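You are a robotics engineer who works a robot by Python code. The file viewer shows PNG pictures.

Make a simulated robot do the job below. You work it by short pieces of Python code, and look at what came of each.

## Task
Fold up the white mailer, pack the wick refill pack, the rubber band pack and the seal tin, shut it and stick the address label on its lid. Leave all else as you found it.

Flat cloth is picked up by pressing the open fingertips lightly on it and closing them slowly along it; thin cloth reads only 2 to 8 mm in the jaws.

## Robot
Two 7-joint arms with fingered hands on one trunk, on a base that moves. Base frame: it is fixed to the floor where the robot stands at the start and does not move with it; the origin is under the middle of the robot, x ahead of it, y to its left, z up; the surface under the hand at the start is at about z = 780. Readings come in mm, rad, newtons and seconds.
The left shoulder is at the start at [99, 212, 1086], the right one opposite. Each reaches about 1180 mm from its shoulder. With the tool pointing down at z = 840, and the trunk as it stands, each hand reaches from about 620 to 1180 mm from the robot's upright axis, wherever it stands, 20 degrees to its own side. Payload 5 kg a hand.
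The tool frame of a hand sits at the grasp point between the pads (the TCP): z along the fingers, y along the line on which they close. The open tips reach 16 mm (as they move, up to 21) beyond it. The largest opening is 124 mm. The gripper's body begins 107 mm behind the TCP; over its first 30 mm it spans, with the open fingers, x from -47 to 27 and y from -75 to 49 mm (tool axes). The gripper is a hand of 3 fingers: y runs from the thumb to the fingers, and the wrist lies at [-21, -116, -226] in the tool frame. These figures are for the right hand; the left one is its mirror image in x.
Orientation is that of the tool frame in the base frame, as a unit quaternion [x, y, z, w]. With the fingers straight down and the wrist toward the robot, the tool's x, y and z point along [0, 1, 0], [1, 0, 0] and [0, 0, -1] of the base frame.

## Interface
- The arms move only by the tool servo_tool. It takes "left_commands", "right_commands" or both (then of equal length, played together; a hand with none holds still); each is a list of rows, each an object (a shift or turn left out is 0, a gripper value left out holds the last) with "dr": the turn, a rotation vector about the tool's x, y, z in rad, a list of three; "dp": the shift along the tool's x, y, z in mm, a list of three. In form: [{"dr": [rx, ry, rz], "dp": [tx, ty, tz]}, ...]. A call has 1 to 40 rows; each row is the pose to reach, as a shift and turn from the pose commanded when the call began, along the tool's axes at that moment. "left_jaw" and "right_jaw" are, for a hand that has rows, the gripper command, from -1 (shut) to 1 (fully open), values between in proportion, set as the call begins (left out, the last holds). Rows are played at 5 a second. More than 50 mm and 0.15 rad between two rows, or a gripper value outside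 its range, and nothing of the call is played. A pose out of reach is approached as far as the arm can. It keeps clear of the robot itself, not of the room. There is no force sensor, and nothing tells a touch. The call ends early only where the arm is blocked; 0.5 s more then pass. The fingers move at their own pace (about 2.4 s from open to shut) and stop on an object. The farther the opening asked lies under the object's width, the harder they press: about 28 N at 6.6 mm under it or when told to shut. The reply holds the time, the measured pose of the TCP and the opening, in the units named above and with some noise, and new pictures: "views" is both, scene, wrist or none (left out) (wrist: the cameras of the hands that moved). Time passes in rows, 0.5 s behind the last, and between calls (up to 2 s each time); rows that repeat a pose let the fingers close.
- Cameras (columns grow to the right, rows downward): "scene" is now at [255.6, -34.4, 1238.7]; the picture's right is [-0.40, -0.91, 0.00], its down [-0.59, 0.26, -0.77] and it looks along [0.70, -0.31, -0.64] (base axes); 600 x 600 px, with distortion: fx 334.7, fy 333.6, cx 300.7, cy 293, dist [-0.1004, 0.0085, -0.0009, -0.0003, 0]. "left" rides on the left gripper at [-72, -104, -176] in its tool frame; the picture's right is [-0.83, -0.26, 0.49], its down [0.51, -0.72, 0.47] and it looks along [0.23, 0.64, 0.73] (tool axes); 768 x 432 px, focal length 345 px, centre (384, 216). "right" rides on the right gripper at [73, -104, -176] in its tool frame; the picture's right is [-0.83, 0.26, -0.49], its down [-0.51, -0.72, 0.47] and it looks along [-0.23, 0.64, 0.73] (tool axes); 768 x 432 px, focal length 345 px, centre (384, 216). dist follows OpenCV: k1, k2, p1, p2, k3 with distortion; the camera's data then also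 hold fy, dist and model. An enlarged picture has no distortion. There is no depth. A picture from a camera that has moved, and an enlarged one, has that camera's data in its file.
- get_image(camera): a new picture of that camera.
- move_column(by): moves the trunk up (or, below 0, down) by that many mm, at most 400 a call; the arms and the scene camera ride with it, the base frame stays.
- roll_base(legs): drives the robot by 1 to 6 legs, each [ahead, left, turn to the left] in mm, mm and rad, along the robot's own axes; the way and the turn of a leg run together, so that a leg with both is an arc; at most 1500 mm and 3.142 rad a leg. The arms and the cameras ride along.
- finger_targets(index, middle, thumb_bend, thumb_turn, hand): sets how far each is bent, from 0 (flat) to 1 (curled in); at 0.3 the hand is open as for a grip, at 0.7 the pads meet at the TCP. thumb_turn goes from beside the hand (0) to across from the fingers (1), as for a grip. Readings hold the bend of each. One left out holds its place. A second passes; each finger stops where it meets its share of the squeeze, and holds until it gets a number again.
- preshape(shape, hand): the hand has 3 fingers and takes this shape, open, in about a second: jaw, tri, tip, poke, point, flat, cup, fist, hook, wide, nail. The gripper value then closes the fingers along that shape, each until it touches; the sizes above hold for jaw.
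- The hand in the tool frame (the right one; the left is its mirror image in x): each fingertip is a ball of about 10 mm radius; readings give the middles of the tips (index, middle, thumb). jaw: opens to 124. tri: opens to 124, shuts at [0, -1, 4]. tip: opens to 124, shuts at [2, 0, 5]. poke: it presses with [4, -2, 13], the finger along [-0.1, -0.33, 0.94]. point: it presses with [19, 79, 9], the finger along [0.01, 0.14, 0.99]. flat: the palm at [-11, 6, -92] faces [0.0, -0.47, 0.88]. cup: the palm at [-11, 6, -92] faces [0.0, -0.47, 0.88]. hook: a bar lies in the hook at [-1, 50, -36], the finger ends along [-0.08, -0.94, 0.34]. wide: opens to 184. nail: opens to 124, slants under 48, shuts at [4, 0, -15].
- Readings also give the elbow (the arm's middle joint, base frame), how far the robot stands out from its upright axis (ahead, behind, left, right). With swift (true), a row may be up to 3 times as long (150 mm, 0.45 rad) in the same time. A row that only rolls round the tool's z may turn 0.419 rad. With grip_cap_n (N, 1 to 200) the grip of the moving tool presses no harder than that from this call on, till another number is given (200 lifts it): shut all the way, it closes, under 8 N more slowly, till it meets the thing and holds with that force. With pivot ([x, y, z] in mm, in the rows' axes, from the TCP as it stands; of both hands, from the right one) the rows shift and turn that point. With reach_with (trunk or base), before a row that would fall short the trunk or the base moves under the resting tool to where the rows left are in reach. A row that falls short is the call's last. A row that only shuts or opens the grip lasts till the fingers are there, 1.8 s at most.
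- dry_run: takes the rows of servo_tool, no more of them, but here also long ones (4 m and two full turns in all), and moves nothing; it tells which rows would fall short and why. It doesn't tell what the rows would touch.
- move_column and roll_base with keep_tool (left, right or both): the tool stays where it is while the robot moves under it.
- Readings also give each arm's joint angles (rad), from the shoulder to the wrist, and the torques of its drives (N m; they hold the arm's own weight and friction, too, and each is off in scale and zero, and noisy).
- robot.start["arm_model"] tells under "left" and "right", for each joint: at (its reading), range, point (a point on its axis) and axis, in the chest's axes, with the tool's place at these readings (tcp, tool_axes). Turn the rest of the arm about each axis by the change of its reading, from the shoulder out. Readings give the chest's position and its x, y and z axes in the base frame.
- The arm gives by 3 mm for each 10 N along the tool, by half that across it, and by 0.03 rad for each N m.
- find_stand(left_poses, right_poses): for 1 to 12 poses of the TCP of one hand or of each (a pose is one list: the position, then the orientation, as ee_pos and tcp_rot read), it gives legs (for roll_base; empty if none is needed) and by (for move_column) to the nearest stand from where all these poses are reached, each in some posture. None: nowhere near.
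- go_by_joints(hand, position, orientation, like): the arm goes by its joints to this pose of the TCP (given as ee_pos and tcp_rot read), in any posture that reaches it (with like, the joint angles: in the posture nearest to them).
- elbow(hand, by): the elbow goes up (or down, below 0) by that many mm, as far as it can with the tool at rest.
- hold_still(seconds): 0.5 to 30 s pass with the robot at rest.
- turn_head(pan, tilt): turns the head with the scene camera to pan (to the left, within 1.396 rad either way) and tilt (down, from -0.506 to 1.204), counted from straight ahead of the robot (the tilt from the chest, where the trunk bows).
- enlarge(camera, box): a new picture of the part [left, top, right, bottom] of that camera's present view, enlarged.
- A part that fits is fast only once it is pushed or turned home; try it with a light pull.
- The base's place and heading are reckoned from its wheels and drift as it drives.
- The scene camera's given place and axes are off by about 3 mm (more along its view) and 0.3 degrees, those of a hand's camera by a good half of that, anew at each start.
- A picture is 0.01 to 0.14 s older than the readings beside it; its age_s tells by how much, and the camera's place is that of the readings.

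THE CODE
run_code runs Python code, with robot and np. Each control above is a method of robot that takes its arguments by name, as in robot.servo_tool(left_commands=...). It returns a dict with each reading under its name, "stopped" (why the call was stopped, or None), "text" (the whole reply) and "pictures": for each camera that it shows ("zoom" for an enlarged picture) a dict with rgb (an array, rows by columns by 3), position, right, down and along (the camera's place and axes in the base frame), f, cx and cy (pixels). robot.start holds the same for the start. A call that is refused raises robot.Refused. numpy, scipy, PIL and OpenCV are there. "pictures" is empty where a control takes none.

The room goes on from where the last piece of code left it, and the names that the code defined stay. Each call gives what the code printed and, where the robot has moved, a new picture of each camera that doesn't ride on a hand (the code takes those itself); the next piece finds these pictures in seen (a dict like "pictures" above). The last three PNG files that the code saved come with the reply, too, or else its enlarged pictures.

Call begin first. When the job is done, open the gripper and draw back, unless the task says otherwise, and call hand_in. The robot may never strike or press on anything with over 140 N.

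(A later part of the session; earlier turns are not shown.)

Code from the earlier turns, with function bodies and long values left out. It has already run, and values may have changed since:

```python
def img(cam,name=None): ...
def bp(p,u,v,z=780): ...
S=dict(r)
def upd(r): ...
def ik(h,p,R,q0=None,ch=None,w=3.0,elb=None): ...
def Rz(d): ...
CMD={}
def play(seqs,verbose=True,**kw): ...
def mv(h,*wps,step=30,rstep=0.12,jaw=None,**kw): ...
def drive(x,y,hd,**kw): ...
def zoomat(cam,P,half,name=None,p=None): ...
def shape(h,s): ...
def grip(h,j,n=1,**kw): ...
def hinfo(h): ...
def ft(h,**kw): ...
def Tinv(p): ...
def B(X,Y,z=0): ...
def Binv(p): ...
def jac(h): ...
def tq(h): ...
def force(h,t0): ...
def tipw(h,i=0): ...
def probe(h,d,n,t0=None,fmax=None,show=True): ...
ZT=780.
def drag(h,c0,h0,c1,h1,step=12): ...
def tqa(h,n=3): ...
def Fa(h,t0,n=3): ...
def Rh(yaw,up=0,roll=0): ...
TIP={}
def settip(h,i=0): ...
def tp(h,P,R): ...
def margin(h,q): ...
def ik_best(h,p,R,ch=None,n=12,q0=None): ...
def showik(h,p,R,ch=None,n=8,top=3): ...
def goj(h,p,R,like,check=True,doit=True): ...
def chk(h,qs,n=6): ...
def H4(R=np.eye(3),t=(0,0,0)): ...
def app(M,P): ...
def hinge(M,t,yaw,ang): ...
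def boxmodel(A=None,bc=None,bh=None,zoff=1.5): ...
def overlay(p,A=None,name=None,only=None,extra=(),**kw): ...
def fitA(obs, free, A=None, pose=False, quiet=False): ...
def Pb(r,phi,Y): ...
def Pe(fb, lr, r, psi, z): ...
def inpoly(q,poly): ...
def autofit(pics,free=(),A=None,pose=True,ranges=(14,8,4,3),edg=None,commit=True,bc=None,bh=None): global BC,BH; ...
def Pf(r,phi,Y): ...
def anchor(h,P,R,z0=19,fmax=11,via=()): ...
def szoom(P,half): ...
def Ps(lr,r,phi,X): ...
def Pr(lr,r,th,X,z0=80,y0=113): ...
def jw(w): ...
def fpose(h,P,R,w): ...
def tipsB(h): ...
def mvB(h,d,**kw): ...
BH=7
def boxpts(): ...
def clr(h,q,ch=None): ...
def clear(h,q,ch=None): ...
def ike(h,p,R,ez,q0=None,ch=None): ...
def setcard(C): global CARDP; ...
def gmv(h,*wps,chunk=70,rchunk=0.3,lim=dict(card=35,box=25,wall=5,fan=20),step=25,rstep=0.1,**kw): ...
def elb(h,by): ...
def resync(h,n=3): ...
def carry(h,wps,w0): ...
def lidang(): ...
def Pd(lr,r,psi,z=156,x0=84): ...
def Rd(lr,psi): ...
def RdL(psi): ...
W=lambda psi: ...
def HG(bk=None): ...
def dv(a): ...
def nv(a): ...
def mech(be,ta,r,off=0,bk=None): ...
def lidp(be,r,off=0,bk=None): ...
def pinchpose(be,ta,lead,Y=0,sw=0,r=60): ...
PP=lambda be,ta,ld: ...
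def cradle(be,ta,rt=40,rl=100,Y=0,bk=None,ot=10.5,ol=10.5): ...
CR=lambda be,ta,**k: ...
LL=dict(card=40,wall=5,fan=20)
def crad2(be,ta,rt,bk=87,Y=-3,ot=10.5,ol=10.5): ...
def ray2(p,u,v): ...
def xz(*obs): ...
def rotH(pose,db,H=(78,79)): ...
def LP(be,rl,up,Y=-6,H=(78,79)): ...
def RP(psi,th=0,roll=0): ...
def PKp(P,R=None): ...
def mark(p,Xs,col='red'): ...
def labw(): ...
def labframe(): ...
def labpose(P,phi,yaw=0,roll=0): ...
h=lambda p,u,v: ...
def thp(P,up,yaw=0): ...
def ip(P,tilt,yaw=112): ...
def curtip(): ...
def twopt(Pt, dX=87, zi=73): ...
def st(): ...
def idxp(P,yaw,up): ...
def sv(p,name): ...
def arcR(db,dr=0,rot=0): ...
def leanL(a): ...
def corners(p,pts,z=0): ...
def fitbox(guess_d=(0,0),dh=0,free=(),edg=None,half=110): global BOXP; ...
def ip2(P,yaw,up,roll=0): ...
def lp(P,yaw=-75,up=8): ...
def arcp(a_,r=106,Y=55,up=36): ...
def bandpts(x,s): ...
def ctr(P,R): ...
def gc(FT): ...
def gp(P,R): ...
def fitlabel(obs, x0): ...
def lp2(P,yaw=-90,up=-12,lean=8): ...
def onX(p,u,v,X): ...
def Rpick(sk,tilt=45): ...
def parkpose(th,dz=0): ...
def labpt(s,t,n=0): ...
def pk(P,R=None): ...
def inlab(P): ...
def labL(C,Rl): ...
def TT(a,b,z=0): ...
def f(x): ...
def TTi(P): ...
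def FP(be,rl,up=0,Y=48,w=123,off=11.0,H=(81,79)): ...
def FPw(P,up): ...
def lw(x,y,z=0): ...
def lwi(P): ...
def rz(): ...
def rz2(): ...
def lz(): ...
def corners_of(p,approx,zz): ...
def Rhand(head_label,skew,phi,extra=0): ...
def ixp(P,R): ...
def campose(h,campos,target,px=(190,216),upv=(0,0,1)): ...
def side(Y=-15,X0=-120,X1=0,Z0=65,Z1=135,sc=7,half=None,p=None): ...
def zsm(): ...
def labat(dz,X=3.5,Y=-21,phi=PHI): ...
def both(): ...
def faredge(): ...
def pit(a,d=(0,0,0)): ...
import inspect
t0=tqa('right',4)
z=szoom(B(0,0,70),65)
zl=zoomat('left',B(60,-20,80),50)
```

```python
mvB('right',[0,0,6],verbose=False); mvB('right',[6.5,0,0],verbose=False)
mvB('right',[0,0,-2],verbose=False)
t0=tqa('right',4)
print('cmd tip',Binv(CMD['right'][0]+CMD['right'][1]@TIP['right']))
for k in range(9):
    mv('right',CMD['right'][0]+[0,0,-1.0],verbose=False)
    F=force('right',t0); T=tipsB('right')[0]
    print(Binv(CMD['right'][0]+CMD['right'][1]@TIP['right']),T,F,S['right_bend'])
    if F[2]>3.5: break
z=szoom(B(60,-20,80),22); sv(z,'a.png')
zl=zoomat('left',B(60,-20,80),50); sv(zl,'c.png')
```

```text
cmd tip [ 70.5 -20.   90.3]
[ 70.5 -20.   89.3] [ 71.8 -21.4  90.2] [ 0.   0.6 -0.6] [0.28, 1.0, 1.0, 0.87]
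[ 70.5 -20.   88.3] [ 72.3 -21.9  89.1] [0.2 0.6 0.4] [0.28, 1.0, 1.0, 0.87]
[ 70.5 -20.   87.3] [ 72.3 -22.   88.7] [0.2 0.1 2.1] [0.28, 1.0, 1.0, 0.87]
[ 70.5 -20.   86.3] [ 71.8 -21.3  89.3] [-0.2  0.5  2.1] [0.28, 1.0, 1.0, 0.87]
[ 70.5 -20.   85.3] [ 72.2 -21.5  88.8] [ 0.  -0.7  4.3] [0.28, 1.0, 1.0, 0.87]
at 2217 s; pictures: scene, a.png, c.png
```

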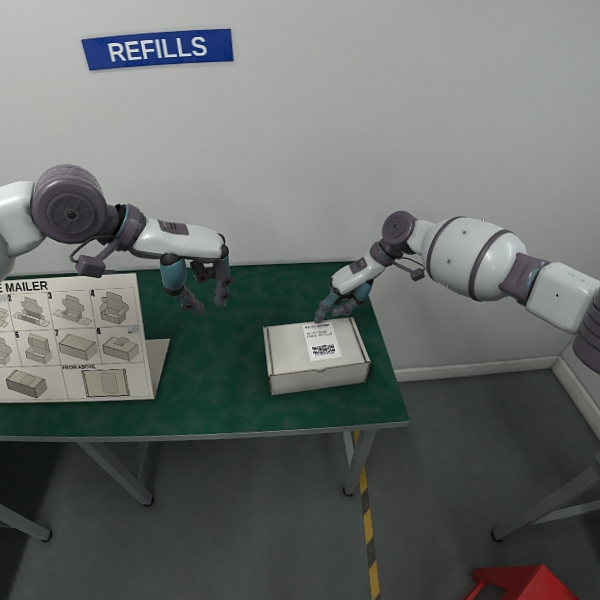

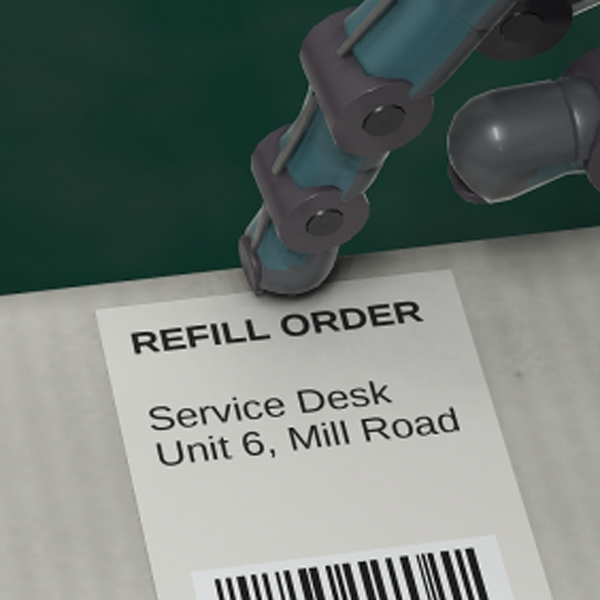

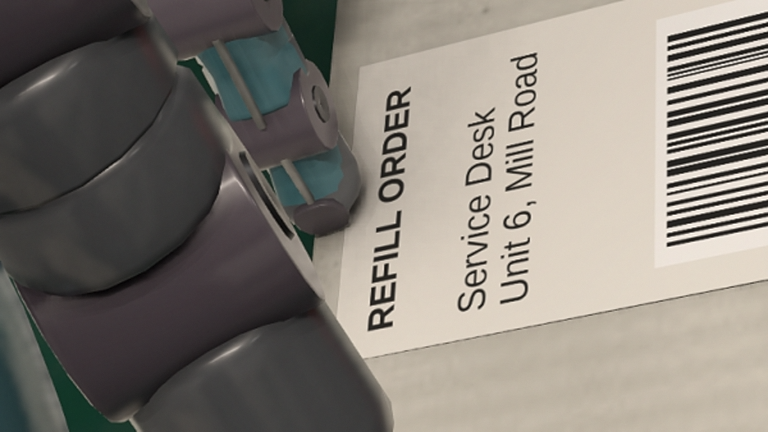

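```python
mvB('right',[0,0,1.2],verbose=False)
ims=[]
for k in range(4):
    mvB('right',[-2.75,0,0.0],verbose=False); print(tipsB('right')[0],force('right',t0))
z=szoom(B(0,0,70),65); sv(z,'a.png')
zl=zoomat('left',B(60,-20,80),50); sv(zl,'c.png')
```

```text
[ 70.1 -21.7  89.1] [1.  0.2 3.4]
[ 67.9 -19.8  89. ] [0.8 0.9 4. ]
[ 63.8 -21.2  89.3] [0.8 0.9 2.7]
[ 62.6 -21.7  88.8] [0.3 0.9 3.8]
at 2220 s; pictures: scene, a.png, c.png
```

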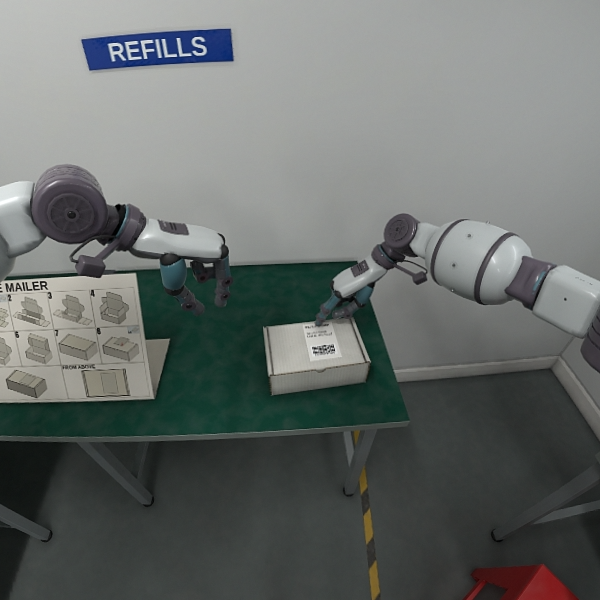

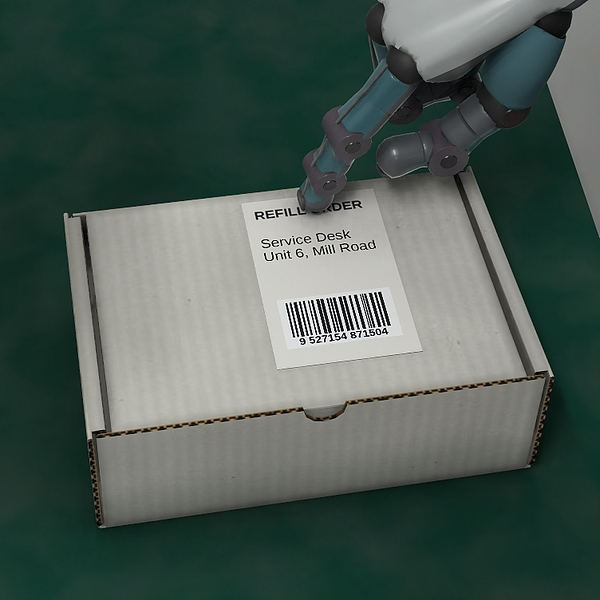

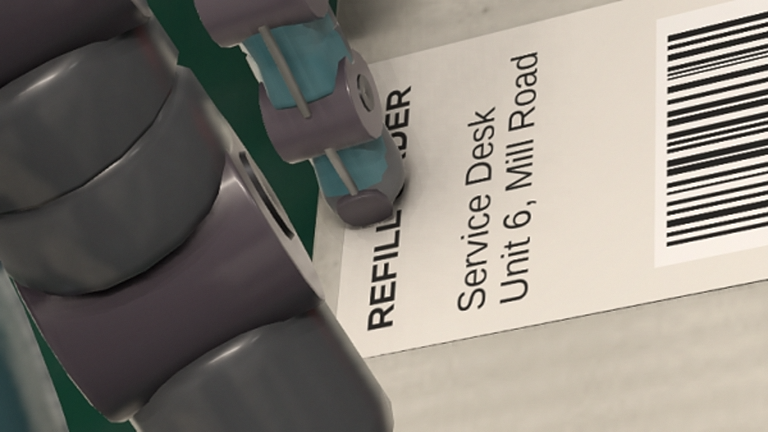

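```python
def press(X,Y,fmax=9,dwell=4,show=True):
    mvB('right',[0,0,max(0,99-Binv(CMD['right'][0]+CMD['right'][1]@TIP['right'])[2])],verbose=False)
    mv('right',ip(B(X,Y,99),5,90),step=20,verbose=False)
    mv('right',ip(B(X,Y,92),5,90),step=5,verbose=False)
    t0=tqa('right',2); out=[]
    for k in range(12):
        mv('right',CMD['right'][0]+[0,0,-1.5],verbose=False)
        F=force('right',t0); T=tipsB('right')[0]; out.append((round(T[2],1),round(F[2],1)))
        if F[2]>fmax or T[2]<83: break
    play({'right':[CMD['right']]*dwell},verbose=False)
    F=force('right',t0)
    print((X,Y),tipsB('right')[0],'F',F,[(float(a),float(b)) for a,b in out] if show else '')
press(9,-20)
z=szoom(B(0,0,70),65); sv(z,'a.png')
mvB('right',[0,0,25],verbose=False)
z=szoom(B(0,0,70),65); sv(z,'b.png')
p=img('right','c.png')
```

```text
(9, -20) [ 10.1 -20.7  87.2] F [ 0.8  0.7 10.9] [(90.4, -0.5), (89.0, 0.5), (87.7, 1.8), (87.3, 0.7), (87.1, 2.5), (86.4, 4.3), (86.8, 6.7), (86.4, 8.6), (87.1, 11.4)]
at 2230 s; pictures: scene, a.png, b.png, c.png
```

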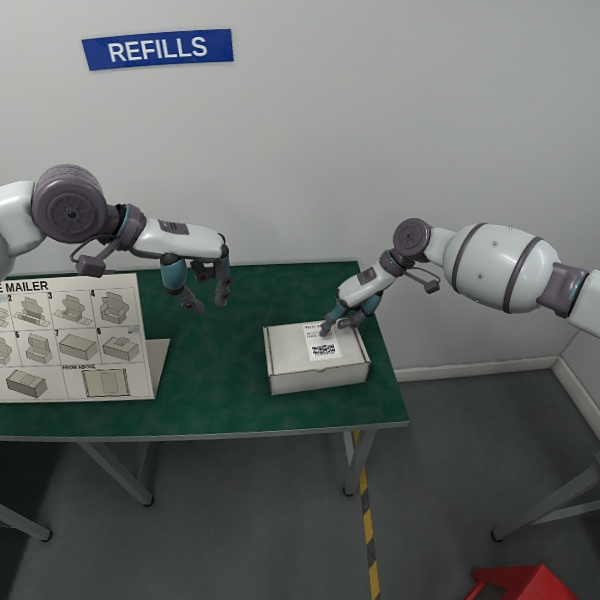

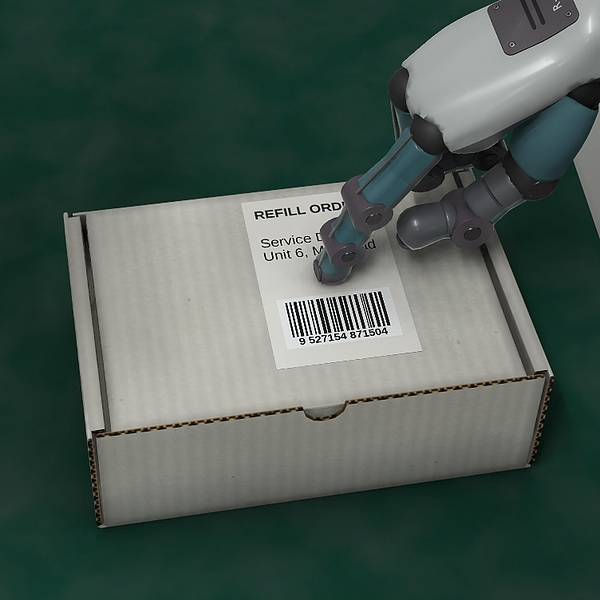

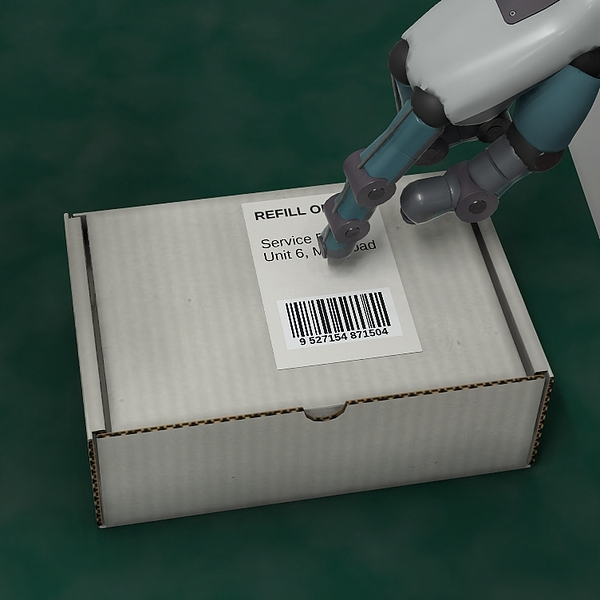

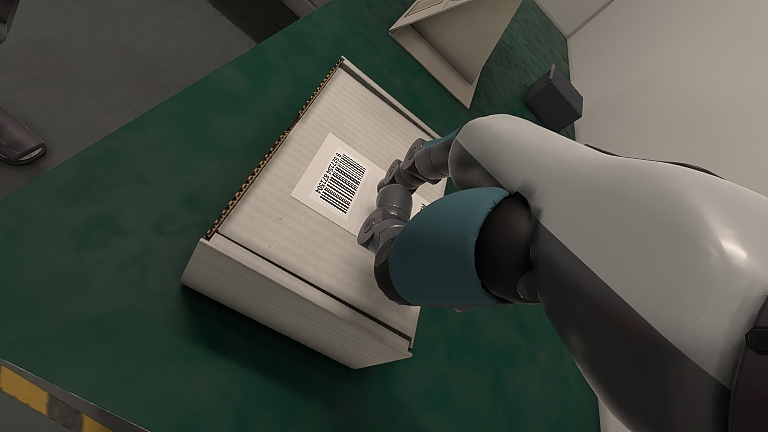

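```python
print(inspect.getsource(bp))
for uv in [(242,203),(374,188),(276,369),(422,352)]:
    print(Binv(bp(z,uv,ZT+77.5)))
for X,Y in [(55,-47),(55,-21),(55,5),(10,5),(-35,5),(-35,-21),(-35,-47),(10,-47)]:
    w=ip(B(X,Y,90),5,90); q,e=ik('right',*w,w=1); print(X,Y,round(e,1),clear('right',q))
```

```text
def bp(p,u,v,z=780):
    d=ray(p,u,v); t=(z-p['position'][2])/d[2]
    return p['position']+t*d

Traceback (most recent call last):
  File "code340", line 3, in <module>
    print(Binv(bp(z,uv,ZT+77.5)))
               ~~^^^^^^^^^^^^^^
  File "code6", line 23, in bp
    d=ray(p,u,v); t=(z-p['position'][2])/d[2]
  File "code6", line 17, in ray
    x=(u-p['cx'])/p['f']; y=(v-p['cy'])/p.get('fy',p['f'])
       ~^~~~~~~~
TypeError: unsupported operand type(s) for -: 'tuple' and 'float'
at 2230 s; pictures: none, as the robot has not moved
```

```python
for uv in [(242,203),(374,188),(276,369),(422,352)]:
    print(Binv(bp(z,*uv,ZT+77.5)))
for X,Y in [(55,-47),(55,-21),(55,5),(10,5),(-35,5),(-35,-21),(-35,-47),(10,-47)]:
    w=ip(B(X,Y,90),5,90); q,e=ik('right',*w,w=1); print(X,Y,round(e,1),clear('right',q))
```

```text
[69.1 17.3 77.5]
[ 68.7 -58.7  77.5]
[-46.9  19.   77.5]
[-48.2 -56.5  77.5]
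55 -47 0.0 card 433 fing, box 52 fing, fan 219 upper, wall 294 wrist, table 129 thumb
55 -21 0.0 card 407 fing, box 52 fing, fan 228 upper, wall 296 wrist, table 129 thumb
55 5 0.0 card 381 fing, box 51 thumb, fan 238 upper, wall 297 wrist, table 129 thumb
10 5 0.0 card 381 fing, box 51 thumb, fan 201 upper, wall 342 wrist, table 129 thumb
-35 5 0.0 card 385 fing, box 51 thumb, fan 170 upper, wall 387 wrist, table 129 thumb
-35 -21 0.0 card 411 fing, box 52 fing, fan 160 upper, wall 385 wrist, table 129 thumb
-35 -47 0.0 card 437 fing, box 55 fing, fan 151 upper, wall 384 wrist, table 129 thumb
10 -47 0.0 card 433 fing, box 55 fing, fan 182 upper, wall 339 wrist, table 129 thumb
at 2230 s; pictures: none, as the robot has not moved
```

```python
for X,Y in [(55,-46),(55,-20),(55,6),(10,6),(-35,7),(-35,-19),(-35,-45),(10,-46)]:
    press(X,Y,fmax=8,show=False)
mvB('right',[0,0,30],verbose=False)
z=szoom(B(0,0,70),65); sv(z,'b.png')
p=img('right','c.png')
```

```text
(55, -46) [ 58.  -46.4  88.2] F [-0.5  0.   6.5] 
(55, -20) [ 57.3 -21.6  88. ] F [-0.6  0.2  9. ] 
(55, 6) [57.5  3.9 88.3] F [-0.6 -1.3  8.4] 
(10, 6) [12.7  3.9 85.8] F [-0.3 -0.1  8.4] 
(-35, 7) [-30.6   5.9  85.8] F [ 1.4 -1.  11.1] 
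(-35, -19) [-30.5 -20.4  86.6] F [-0.5 -1.3  8.5] 
(-35, -45) [-31.7 -45.1  85.6] F [-0.3 -1.8 10. ] 
(10, -46) [ 14.7 -45.3  86.7] F [-1.4  0.1  8.9]
at 2291 s; pictures: scene, b.png, c.png
```

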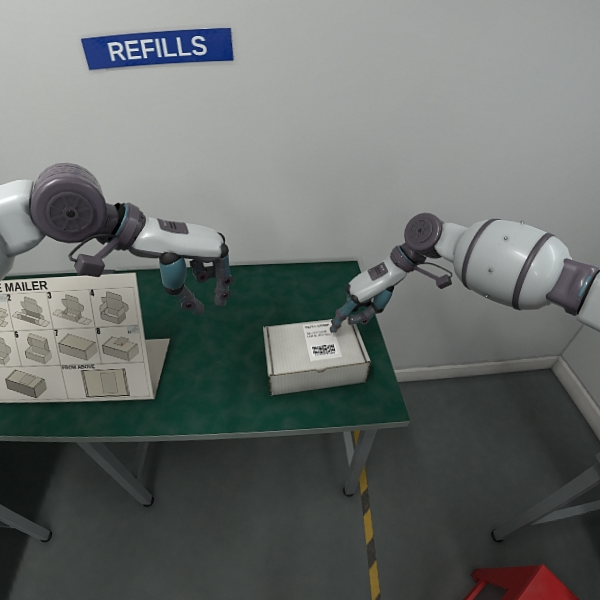

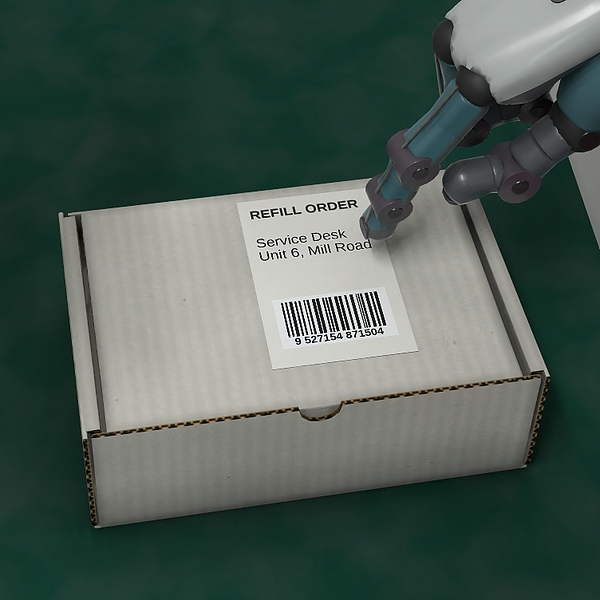

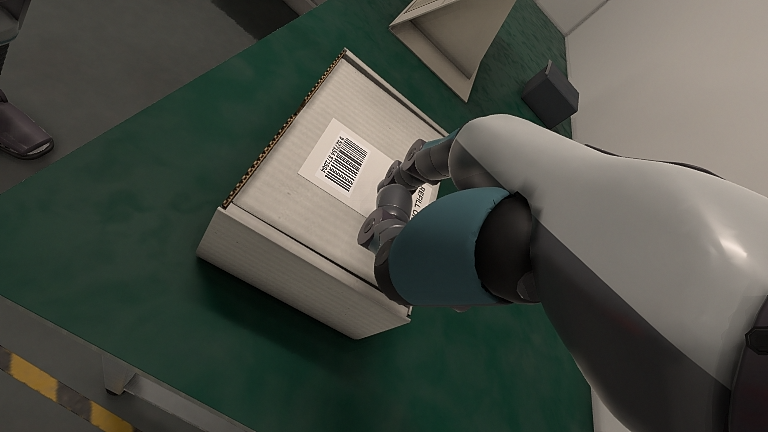

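```python
mv('right',ip(B(8,33,100),5,90),step=20,verbose=False)
mv('right',ip(B(8,33,92),5,90),step=5,verbose=False)
t0=tqa('right',3)
for k in range(10):
    mv('right',CMD['right'][0]+[0,0,-1.2],verbose=False)
    F=force('right',t0); T=tipsB('right')[0]
    if F[2]>2.2: break
print(T,F)
z0=szoom(B(10,-10,77),40); sv(z0,'a.png')
for k in range(7):
    mvB('right',[0,-2.8,0],verbose=False); print(tipsB('right')[0],Rz(-BH)@force('right',t0))
z1=szoom(B(10,-10,77),40); sv(z1,'b.png')
mvB('right',[0,0,20],verbose=False)
```

```text
[12.9 33.5 87.3] [-0.7 -0.6  3.4]
[12.5 31.4 86.2] [-0.4  0.8  3. ]
[11.9 27.  86.8] [-0.1  0.9  3.4]
[10.2 22.6 86.5] [0.1 1.1 4.4]
[11.6 20.3 87.3] [0.3 2.1 3.7]
[11.6 16.6 86.3] [-0.5  1.2  4.6]
[11.8 13.4 86.5] [0.2 0.5 2.3]
[13.7 11.4 87.3] [0.6 0.3 4. ]
at 2302 s; pictures: scene, a.png, b.png
```

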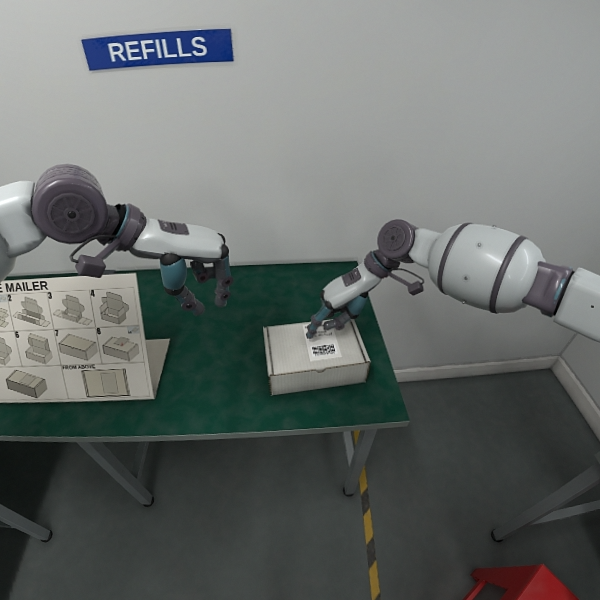

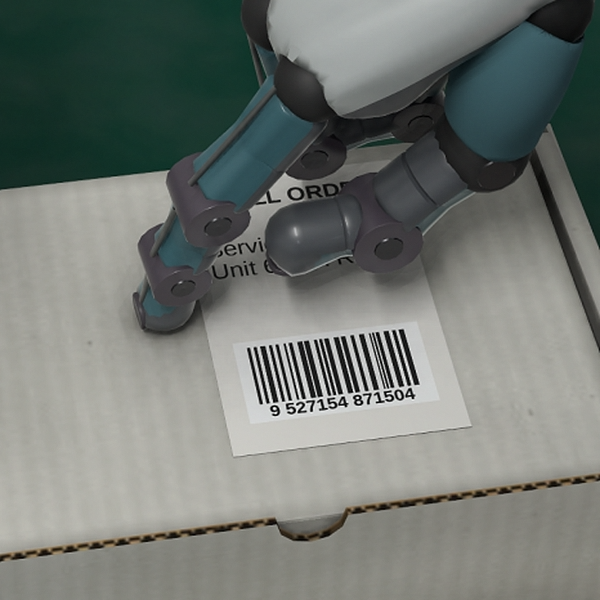

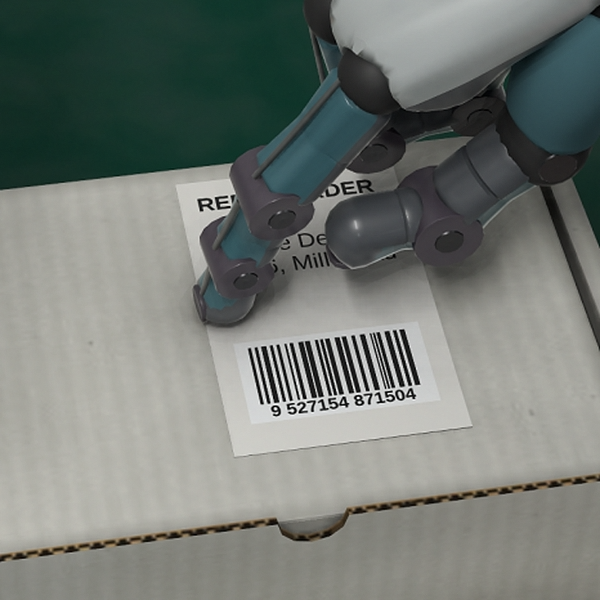

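```python
press(7,-19,fmax=12.5,dwell=10)
z1=szoom(B(10,-10,77),40); sv(z1,'a.png')
mvB('right',[0,0,40],verbose=False)
gmv('right',ip(B(40,-90,180),5,90),lim=LL)
z=szoom(B(0,0,70),65); sv(z,'b.png')
p=img('right','c.png')
```

```text
(7, -19) [ 11.7 -20.8  84.9] F [-1.   0.3 13. ] [(89.2, -0.3), (88.9, -0.1), (87.6, 2.2), (87.0, 2.7), (86.9, 5.1), (87.2, 8.8), (87.2, 8.0), (88.3, 8.3), (85.3, 10.9), (87.3, 14.3)]
right pos [ 757.8 -804.4  961.7] err [ 4.6 -1.7  0.1] rerr [4. 3. 0.] w 118.6 clr card 478 fing, box 141 fing, fan 198 upper, wall 301 wrist, table 218 thumb q [1.7, 0.73, -1.44, 1.27, 2.03, -1.22, -1.36]
elbow [403.3, -1140.6, 1225.5]
at 2315 s; pictures: scene, a.png, b.png, c.png
```

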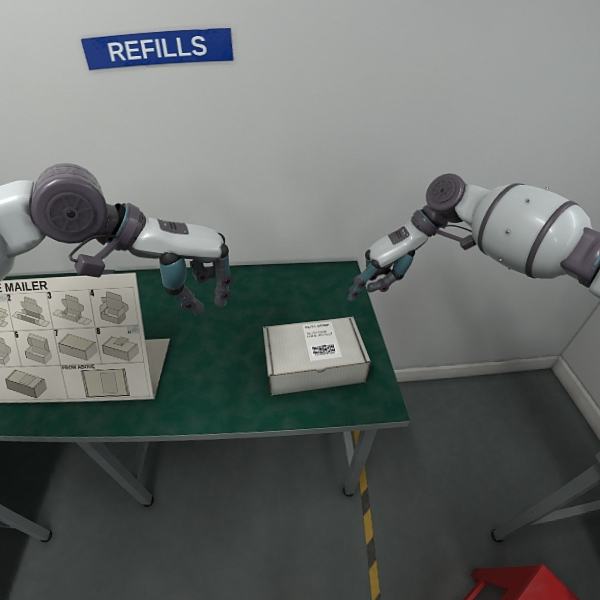

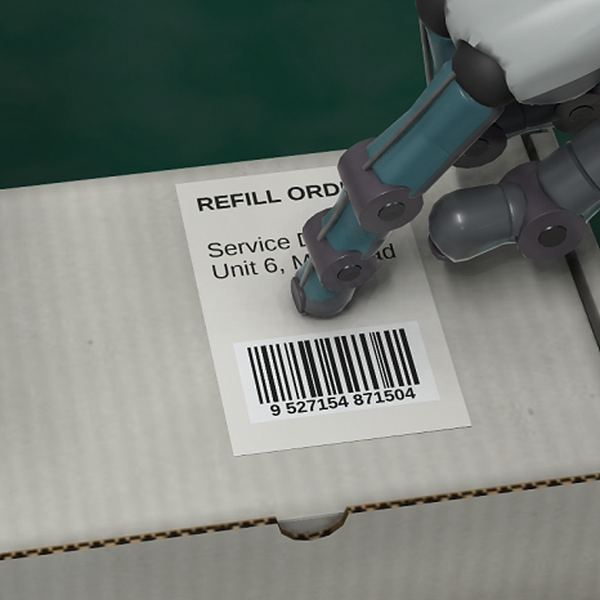

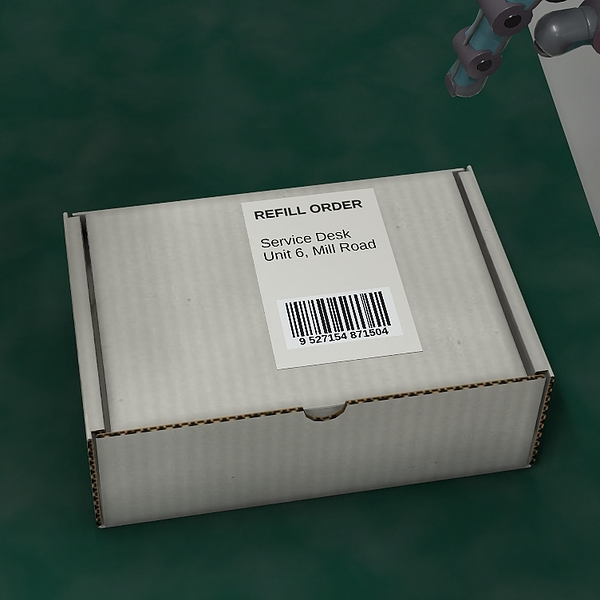

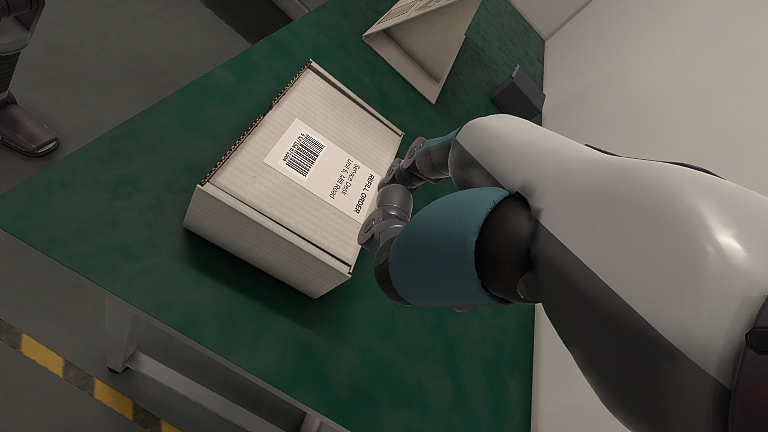

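```python
gmv('right',(CMD['right'][0]+[-50,-30,90],CMD['right'][1]),lim=LL)
shape('right','jaw'); grip('right',1.0,6,grip_cap_n=200)
shape('left','jaw'); grip('left',1.0,6,grip_cap_n=200)
gmv('left',(CMD['left'][0]+[-20,0,40],CMD['left'][1]),lim=LL)
upd(robot.hold_still(seconds=8))
print(S['left_gripper_width'],S['right_gripper_width'])
z=szoom(B(0,0,50),70); sv(z,'a.png')
r=robot.turn_head(pan=0.55,tilt=0.68); sv(r['pictures']['scene'],'b.png')
p=img('left','c.png')
r=upd(robot.turn_head(pan=0.0,tilt=0.72))
```

```text
right pos [ 708.8 -833.8 1049.1] err [ 5.6 -1.1 -2.5] rerr [2. 1. 0.] w 118.6 clr card 507 fing, box 231 fing, fan 171 upper, wall 355 wrist, table 307 thumb q [1.77, 0.87, -1.42, 1.48, 2.05, -1.26, -1.24]
elbow [365.4, -1193.5, 1264.5]
left pos [ 521.4 -480.  1140.1] err [1.4 0.  0.1] rerr [-1.  2.  4.] w 116.5 clr card 269 thumb, box 329 fing, fan 846 fing, wall 500 fing, table 389 thumb q [1.91, 1.17, -1.47, 2.19, 1.66, -0.87, -0.05]
elbow [173.6, -8.4, 1311.0]
116.5 119.0
at 2338 s; pictures: scene, a.png, b.png, c.png
```

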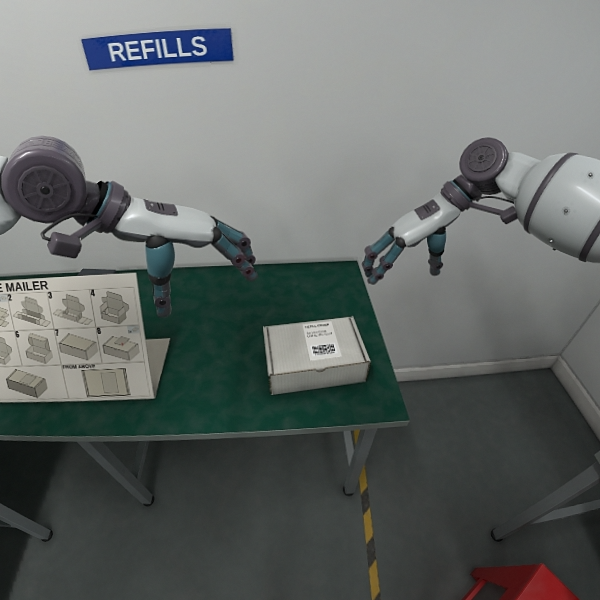

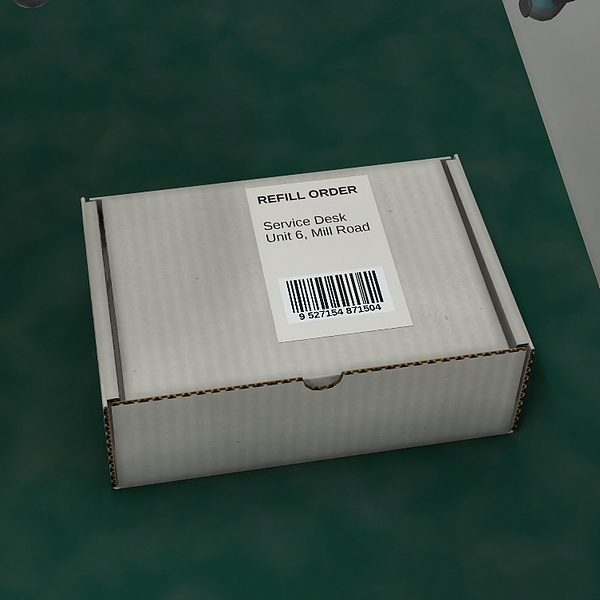

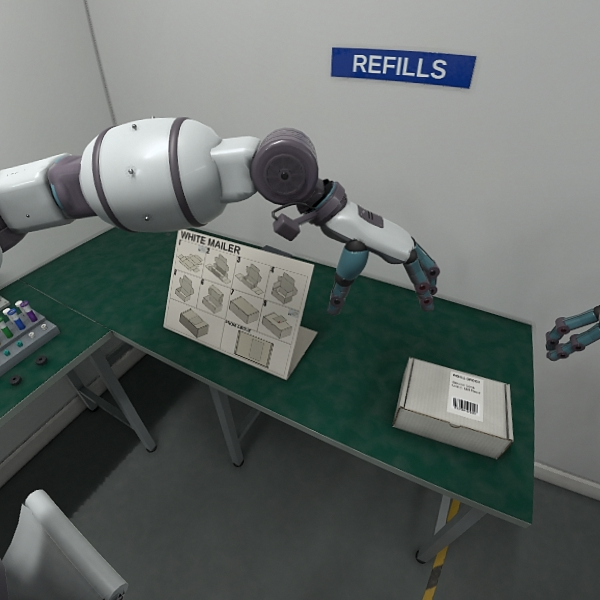

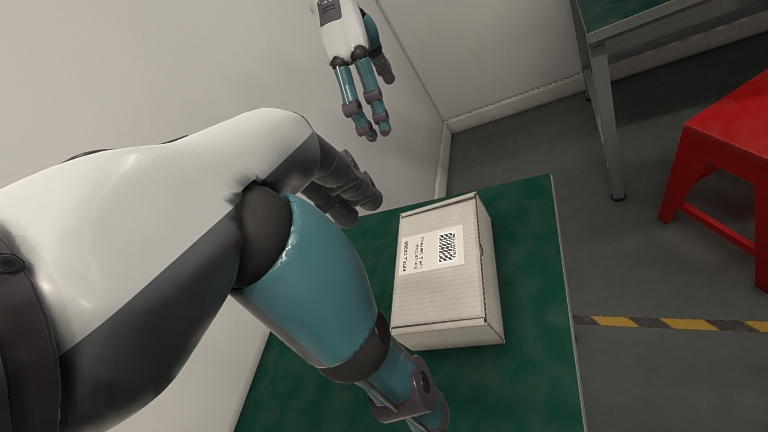

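Request:
hand_in()

```text
Handed in.
```

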